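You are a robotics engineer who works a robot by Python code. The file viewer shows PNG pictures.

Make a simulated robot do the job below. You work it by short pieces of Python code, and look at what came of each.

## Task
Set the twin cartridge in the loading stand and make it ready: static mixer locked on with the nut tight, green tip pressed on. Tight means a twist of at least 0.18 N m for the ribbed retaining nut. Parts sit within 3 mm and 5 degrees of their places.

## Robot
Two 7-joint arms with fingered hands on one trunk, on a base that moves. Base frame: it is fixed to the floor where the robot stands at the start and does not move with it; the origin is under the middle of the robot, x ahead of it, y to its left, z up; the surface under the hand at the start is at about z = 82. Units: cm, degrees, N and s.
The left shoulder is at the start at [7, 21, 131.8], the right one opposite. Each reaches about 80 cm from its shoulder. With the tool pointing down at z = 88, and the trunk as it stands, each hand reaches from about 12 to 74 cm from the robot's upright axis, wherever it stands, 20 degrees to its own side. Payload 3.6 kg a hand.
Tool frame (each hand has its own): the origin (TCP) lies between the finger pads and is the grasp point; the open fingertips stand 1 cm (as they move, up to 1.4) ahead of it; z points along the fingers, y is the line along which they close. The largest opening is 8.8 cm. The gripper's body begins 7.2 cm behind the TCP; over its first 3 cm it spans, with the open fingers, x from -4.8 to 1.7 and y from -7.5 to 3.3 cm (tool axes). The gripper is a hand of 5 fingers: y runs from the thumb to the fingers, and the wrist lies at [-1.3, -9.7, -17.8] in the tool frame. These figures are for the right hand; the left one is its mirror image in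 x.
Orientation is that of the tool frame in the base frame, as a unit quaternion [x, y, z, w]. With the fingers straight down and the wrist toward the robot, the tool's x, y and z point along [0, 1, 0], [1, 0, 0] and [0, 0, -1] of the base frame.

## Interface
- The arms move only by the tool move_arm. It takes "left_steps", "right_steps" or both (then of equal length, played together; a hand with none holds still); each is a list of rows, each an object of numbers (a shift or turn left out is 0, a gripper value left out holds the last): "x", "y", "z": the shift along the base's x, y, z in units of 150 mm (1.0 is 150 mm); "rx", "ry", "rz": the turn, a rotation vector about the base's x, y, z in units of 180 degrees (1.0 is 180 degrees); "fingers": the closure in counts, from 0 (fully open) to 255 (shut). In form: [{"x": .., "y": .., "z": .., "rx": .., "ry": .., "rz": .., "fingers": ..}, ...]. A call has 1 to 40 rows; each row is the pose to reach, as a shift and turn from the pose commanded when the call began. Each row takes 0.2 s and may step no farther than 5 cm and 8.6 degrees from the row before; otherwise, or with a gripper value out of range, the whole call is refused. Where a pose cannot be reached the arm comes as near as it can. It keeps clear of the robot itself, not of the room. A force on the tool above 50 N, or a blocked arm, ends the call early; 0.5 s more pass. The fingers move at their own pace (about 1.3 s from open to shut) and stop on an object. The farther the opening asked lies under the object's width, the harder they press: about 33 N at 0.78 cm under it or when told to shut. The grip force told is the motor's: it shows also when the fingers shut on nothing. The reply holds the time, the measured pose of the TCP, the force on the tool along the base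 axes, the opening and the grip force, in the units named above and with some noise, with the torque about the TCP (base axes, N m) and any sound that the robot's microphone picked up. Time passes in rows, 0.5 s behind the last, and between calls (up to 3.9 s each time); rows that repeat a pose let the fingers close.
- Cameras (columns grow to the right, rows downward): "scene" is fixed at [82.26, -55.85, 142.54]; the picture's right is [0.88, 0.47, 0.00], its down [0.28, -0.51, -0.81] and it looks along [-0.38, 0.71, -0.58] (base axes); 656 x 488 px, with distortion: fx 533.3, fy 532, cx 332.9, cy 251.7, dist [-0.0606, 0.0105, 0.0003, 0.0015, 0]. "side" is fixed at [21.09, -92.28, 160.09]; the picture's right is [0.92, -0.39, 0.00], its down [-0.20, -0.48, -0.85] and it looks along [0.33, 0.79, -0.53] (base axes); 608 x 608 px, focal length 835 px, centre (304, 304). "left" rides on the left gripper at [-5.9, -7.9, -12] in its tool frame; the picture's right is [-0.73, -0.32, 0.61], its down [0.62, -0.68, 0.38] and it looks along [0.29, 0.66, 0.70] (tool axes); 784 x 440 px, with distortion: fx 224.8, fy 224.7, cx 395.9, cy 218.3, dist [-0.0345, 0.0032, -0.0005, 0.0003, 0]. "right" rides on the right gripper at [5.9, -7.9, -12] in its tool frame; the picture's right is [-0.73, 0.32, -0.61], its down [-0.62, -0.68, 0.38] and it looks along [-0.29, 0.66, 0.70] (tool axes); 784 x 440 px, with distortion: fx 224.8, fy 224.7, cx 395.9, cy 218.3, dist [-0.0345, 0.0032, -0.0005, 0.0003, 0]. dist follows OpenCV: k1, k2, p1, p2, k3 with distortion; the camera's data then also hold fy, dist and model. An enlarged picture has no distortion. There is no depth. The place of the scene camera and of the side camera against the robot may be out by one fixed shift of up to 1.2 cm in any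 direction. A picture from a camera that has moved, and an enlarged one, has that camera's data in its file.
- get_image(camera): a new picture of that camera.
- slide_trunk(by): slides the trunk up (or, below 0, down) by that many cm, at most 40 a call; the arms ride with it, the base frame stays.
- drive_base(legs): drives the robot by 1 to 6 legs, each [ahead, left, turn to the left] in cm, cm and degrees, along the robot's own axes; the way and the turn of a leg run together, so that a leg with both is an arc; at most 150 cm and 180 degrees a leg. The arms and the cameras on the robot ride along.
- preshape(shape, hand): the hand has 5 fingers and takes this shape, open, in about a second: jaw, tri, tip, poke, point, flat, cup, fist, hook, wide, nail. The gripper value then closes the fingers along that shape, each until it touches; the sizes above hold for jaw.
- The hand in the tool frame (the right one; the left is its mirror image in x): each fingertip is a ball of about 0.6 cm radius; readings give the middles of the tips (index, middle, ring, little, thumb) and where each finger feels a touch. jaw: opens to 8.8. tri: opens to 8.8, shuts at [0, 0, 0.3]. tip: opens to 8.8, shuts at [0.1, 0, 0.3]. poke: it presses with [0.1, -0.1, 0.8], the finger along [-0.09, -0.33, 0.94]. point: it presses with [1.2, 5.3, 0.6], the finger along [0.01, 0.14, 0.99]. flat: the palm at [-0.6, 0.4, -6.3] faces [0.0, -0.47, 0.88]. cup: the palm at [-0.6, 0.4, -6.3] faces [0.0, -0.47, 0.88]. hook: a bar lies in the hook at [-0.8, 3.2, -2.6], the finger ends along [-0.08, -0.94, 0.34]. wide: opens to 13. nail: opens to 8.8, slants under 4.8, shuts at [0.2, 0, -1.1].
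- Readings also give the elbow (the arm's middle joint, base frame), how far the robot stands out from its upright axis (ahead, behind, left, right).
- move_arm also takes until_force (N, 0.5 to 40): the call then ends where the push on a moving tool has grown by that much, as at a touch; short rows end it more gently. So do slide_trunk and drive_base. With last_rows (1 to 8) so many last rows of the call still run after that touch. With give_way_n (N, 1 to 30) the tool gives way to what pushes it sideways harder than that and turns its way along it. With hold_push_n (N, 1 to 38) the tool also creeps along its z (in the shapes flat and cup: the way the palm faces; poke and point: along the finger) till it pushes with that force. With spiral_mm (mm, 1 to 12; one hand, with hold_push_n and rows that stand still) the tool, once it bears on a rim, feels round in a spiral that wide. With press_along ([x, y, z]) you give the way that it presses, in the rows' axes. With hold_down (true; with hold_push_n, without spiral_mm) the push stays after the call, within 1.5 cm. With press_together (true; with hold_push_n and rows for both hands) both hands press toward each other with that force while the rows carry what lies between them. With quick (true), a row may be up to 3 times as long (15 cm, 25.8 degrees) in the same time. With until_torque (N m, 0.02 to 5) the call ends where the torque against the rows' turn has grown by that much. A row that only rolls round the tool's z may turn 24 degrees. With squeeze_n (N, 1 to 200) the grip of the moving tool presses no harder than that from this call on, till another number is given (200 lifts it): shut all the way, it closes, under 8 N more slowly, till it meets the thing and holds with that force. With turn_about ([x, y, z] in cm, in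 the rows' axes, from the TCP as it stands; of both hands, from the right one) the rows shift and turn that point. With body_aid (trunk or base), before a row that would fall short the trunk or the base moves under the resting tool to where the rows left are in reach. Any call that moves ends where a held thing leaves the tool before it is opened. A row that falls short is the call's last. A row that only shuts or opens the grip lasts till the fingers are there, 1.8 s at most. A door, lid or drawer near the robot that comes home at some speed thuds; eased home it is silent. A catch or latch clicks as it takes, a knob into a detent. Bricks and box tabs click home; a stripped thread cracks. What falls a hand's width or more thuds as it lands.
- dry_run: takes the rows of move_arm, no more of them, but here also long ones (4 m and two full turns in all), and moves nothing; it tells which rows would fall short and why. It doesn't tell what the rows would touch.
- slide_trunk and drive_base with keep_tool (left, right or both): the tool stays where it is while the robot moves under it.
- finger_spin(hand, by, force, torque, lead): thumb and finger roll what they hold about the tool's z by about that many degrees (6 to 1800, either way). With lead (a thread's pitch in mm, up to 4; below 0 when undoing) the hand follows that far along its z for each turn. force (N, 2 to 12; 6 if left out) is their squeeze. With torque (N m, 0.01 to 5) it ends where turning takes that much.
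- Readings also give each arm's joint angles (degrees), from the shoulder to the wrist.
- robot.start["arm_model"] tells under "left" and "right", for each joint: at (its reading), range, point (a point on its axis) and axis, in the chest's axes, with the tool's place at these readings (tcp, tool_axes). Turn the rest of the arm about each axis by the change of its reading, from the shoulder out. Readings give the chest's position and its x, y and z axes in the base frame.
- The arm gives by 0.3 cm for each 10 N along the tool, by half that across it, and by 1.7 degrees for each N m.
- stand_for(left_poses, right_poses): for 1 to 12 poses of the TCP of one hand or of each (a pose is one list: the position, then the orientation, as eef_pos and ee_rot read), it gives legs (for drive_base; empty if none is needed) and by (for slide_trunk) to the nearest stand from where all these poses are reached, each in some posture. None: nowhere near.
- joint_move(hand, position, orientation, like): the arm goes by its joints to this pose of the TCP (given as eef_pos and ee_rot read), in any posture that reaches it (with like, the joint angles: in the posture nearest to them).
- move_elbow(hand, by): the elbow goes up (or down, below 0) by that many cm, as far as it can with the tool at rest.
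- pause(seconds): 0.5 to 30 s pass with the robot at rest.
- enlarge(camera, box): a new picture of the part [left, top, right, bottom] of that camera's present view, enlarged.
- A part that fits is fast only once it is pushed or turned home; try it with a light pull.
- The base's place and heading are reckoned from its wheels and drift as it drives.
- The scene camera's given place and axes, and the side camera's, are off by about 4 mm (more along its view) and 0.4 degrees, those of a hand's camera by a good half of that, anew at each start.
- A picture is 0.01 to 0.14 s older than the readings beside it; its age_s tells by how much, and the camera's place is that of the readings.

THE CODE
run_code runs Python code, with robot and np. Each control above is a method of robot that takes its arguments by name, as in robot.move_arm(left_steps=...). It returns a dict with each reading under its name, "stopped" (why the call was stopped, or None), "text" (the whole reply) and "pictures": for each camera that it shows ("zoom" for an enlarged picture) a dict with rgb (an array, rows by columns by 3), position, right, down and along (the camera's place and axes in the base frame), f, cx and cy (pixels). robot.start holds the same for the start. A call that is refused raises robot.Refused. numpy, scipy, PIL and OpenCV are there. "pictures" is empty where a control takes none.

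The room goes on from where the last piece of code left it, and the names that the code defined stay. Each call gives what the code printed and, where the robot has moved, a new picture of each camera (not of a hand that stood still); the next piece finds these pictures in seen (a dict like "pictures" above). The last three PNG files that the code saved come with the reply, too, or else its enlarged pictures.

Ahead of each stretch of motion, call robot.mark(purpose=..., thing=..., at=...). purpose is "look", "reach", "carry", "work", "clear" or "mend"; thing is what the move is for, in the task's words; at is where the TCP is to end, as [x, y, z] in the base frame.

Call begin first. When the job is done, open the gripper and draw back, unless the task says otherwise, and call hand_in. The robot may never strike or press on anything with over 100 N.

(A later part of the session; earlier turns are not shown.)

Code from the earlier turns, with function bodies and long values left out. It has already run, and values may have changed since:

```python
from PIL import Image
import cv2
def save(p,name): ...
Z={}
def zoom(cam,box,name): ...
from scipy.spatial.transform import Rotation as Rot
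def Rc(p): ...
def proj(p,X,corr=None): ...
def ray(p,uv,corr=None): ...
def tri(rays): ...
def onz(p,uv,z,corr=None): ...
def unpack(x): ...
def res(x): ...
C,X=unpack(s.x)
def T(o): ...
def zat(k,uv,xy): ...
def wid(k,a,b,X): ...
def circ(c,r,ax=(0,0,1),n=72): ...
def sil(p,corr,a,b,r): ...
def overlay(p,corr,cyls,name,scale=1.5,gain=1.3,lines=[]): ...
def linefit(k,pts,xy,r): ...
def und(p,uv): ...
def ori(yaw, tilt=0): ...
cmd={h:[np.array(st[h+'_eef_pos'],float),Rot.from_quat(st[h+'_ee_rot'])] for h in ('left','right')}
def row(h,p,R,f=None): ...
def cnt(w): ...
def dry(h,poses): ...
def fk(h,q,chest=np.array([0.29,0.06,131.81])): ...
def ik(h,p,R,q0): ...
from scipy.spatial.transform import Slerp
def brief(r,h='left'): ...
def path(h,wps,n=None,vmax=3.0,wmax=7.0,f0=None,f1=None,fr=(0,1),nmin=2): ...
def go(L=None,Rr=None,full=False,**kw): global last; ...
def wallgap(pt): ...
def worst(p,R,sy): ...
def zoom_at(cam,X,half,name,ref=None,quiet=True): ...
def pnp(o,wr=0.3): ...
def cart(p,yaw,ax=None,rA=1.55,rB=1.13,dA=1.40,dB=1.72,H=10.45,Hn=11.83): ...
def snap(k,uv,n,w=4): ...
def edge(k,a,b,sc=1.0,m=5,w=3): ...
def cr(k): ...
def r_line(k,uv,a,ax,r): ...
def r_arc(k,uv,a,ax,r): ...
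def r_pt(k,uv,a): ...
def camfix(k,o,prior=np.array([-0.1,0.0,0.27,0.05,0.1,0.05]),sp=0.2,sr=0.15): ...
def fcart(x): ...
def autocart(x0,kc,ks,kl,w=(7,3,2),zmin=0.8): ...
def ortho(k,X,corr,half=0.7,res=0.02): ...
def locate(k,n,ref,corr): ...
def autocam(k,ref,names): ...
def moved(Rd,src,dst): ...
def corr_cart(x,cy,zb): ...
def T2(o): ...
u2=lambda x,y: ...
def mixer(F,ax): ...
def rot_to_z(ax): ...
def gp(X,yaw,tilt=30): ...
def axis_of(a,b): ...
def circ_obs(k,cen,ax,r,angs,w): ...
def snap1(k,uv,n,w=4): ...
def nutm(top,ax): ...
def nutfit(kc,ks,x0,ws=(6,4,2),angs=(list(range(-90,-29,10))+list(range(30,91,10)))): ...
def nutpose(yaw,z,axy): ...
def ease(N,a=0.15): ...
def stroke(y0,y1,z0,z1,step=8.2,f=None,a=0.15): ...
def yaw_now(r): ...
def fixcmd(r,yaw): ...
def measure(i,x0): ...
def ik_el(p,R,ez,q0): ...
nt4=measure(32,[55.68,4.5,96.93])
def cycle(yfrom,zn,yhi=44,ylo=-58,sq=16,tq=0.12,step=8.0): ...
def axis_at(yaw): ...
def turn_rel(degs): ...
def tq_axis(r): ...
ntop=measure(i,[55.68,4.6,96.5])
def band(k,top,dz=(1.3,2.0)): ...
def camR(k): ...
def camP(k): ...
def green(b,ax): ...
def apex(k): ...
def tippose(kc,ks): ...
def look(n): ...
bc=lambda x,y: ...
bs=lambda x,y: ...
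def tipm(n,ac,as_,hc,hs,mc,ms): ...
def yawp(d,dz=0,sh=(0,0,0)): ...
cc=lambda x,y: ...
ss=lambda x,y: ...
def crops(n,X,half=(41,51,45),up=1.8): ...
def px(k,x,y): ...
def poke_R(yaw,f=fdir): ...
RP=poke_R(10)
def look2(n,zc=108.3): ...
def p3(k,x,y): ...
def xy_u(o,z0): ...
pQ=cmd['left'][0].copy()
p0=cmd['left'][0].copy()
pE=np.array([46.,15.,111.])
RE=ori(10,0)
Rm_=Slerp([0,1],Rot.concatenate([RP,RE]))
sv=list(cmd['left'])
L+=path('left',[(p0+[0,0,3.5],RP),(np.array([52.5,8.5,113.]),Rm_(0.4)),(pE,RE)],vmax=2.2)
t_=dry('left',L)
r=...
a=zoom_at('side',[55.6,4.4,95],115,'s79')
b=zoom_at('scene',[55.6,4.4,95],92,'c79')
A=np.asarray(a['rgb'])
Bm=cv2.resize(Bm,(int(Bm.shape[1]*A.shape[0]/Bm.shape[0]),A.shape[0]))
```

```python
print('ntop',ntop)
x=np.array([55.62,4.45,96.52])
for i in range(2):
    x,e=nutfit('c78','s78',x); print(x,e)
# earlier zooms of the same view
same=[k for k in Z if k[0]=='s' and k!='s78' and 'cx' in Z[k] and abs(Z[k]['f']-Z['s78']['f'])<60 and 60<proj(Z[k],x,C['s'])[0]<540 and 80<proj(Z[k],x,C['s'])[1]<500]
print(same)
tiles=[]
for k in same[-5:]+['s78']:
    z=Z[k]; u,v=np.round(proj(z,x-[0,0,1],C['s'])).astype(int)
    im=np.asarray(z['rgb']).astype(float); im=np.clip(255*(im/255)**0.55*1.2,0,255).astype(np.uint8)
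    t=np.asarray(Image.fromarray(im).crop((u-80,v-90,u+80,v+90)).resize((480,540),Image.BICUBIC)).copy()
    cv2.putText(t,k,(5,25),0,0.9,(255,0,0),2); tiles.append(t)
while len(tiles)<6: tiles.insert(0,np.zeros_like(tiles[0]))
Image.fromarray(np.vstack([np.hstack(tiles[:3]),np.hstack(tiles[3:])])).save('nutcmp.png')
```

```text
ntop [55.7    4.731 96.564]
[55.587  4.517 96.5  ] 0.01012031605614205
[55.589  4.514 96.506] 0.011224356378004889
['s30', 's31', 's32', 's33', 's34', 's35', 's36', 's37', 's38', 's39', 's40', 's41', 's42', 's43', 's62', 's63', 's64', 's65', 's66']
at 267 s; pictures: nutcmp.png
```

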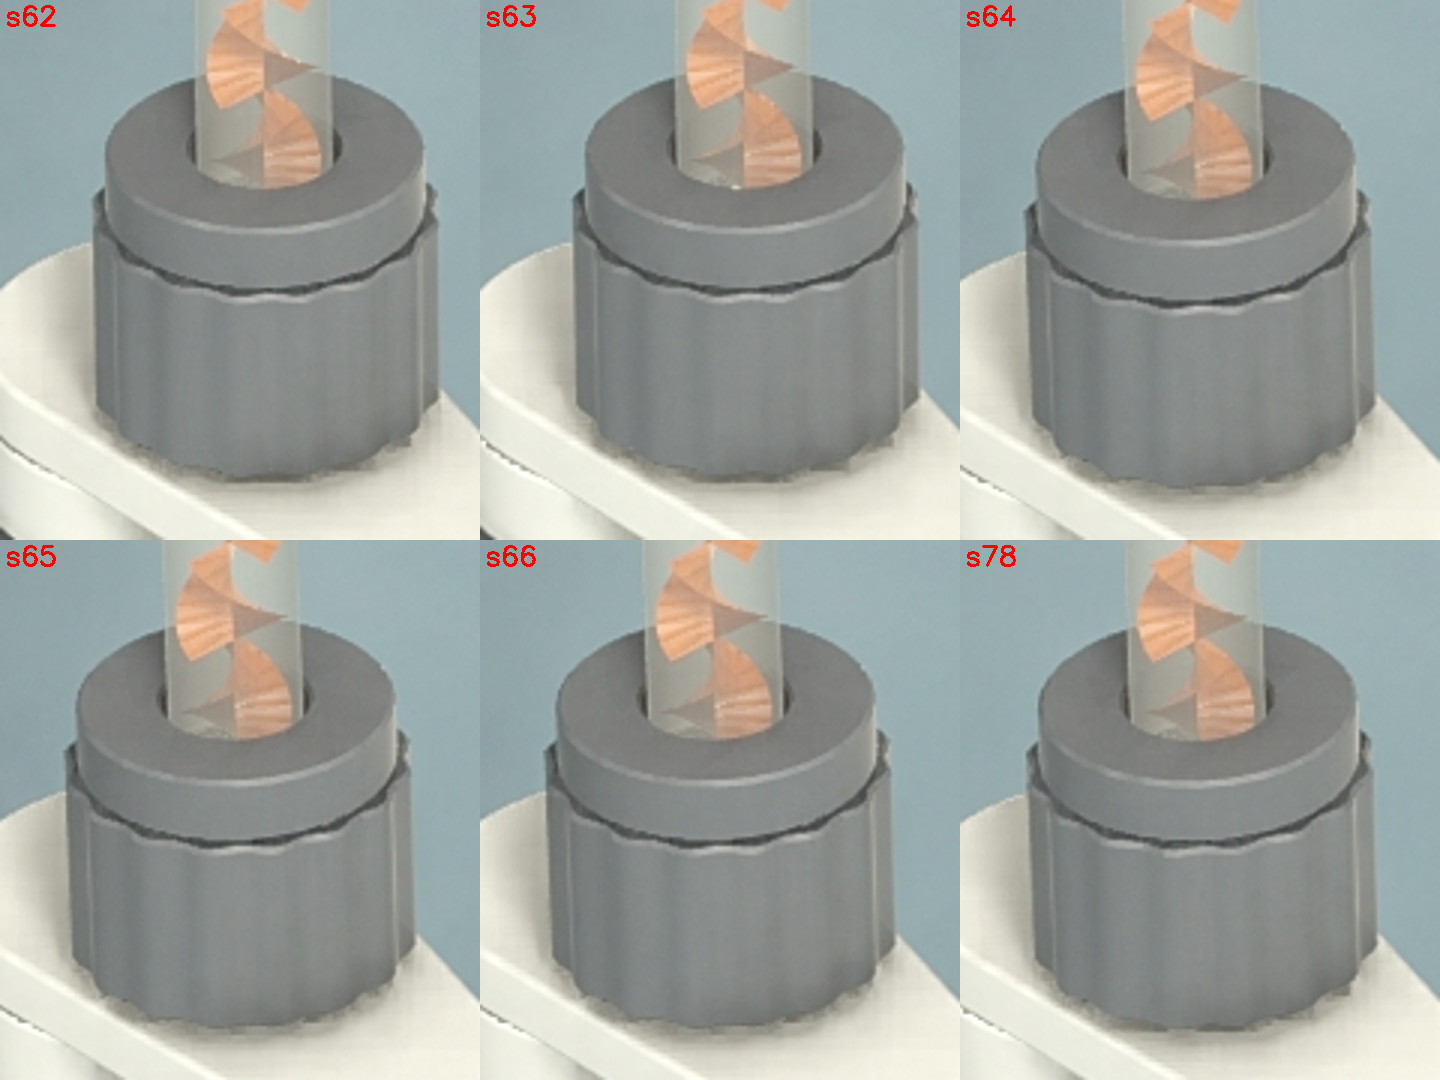

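```python
tiles=[]
for k in ['s40','s41','s42','s43','s62','s78']:
    z=Z[k]; u,v=np.round(proj(z,x-[0,0,1],C['s'])).astype(int)
    im=np.asarray(z['rgb']).astype(float); im=np.clip(255*(im/255)**0.55*1.2,0,255).astype(np.uint8)
    t=np.asarray(Image.fromarray(im).crop((u-80,v-90,u+80,v+90)).resize((480,540),Image.BICUBIC)).copy()
    cv2.putText(t,k,(5,25),0,0.9,(255,0,0),2); tiles.append(t)
Image.fromarray(np.vstack([np.hstack(tiles[:3]),np.hstack(tiles[3:])])).save('nutcmp.png')
```

```text
at 267 s; pictures: nutcmp.png
```

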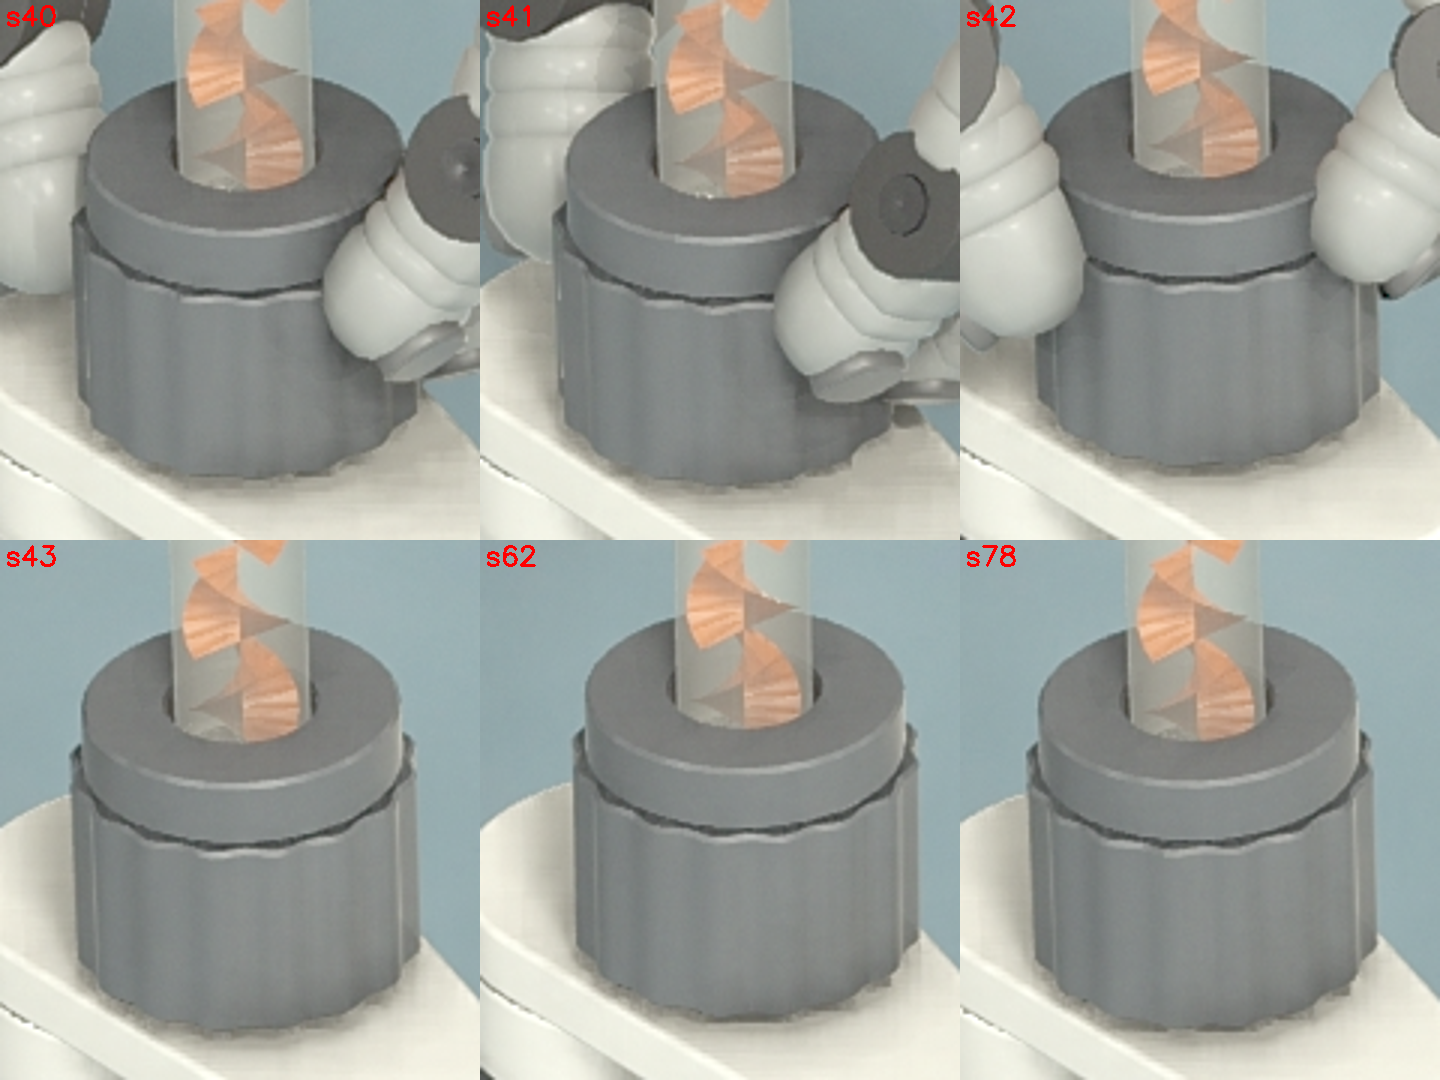

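Request:
hand_in()

```text
Handed in.
```

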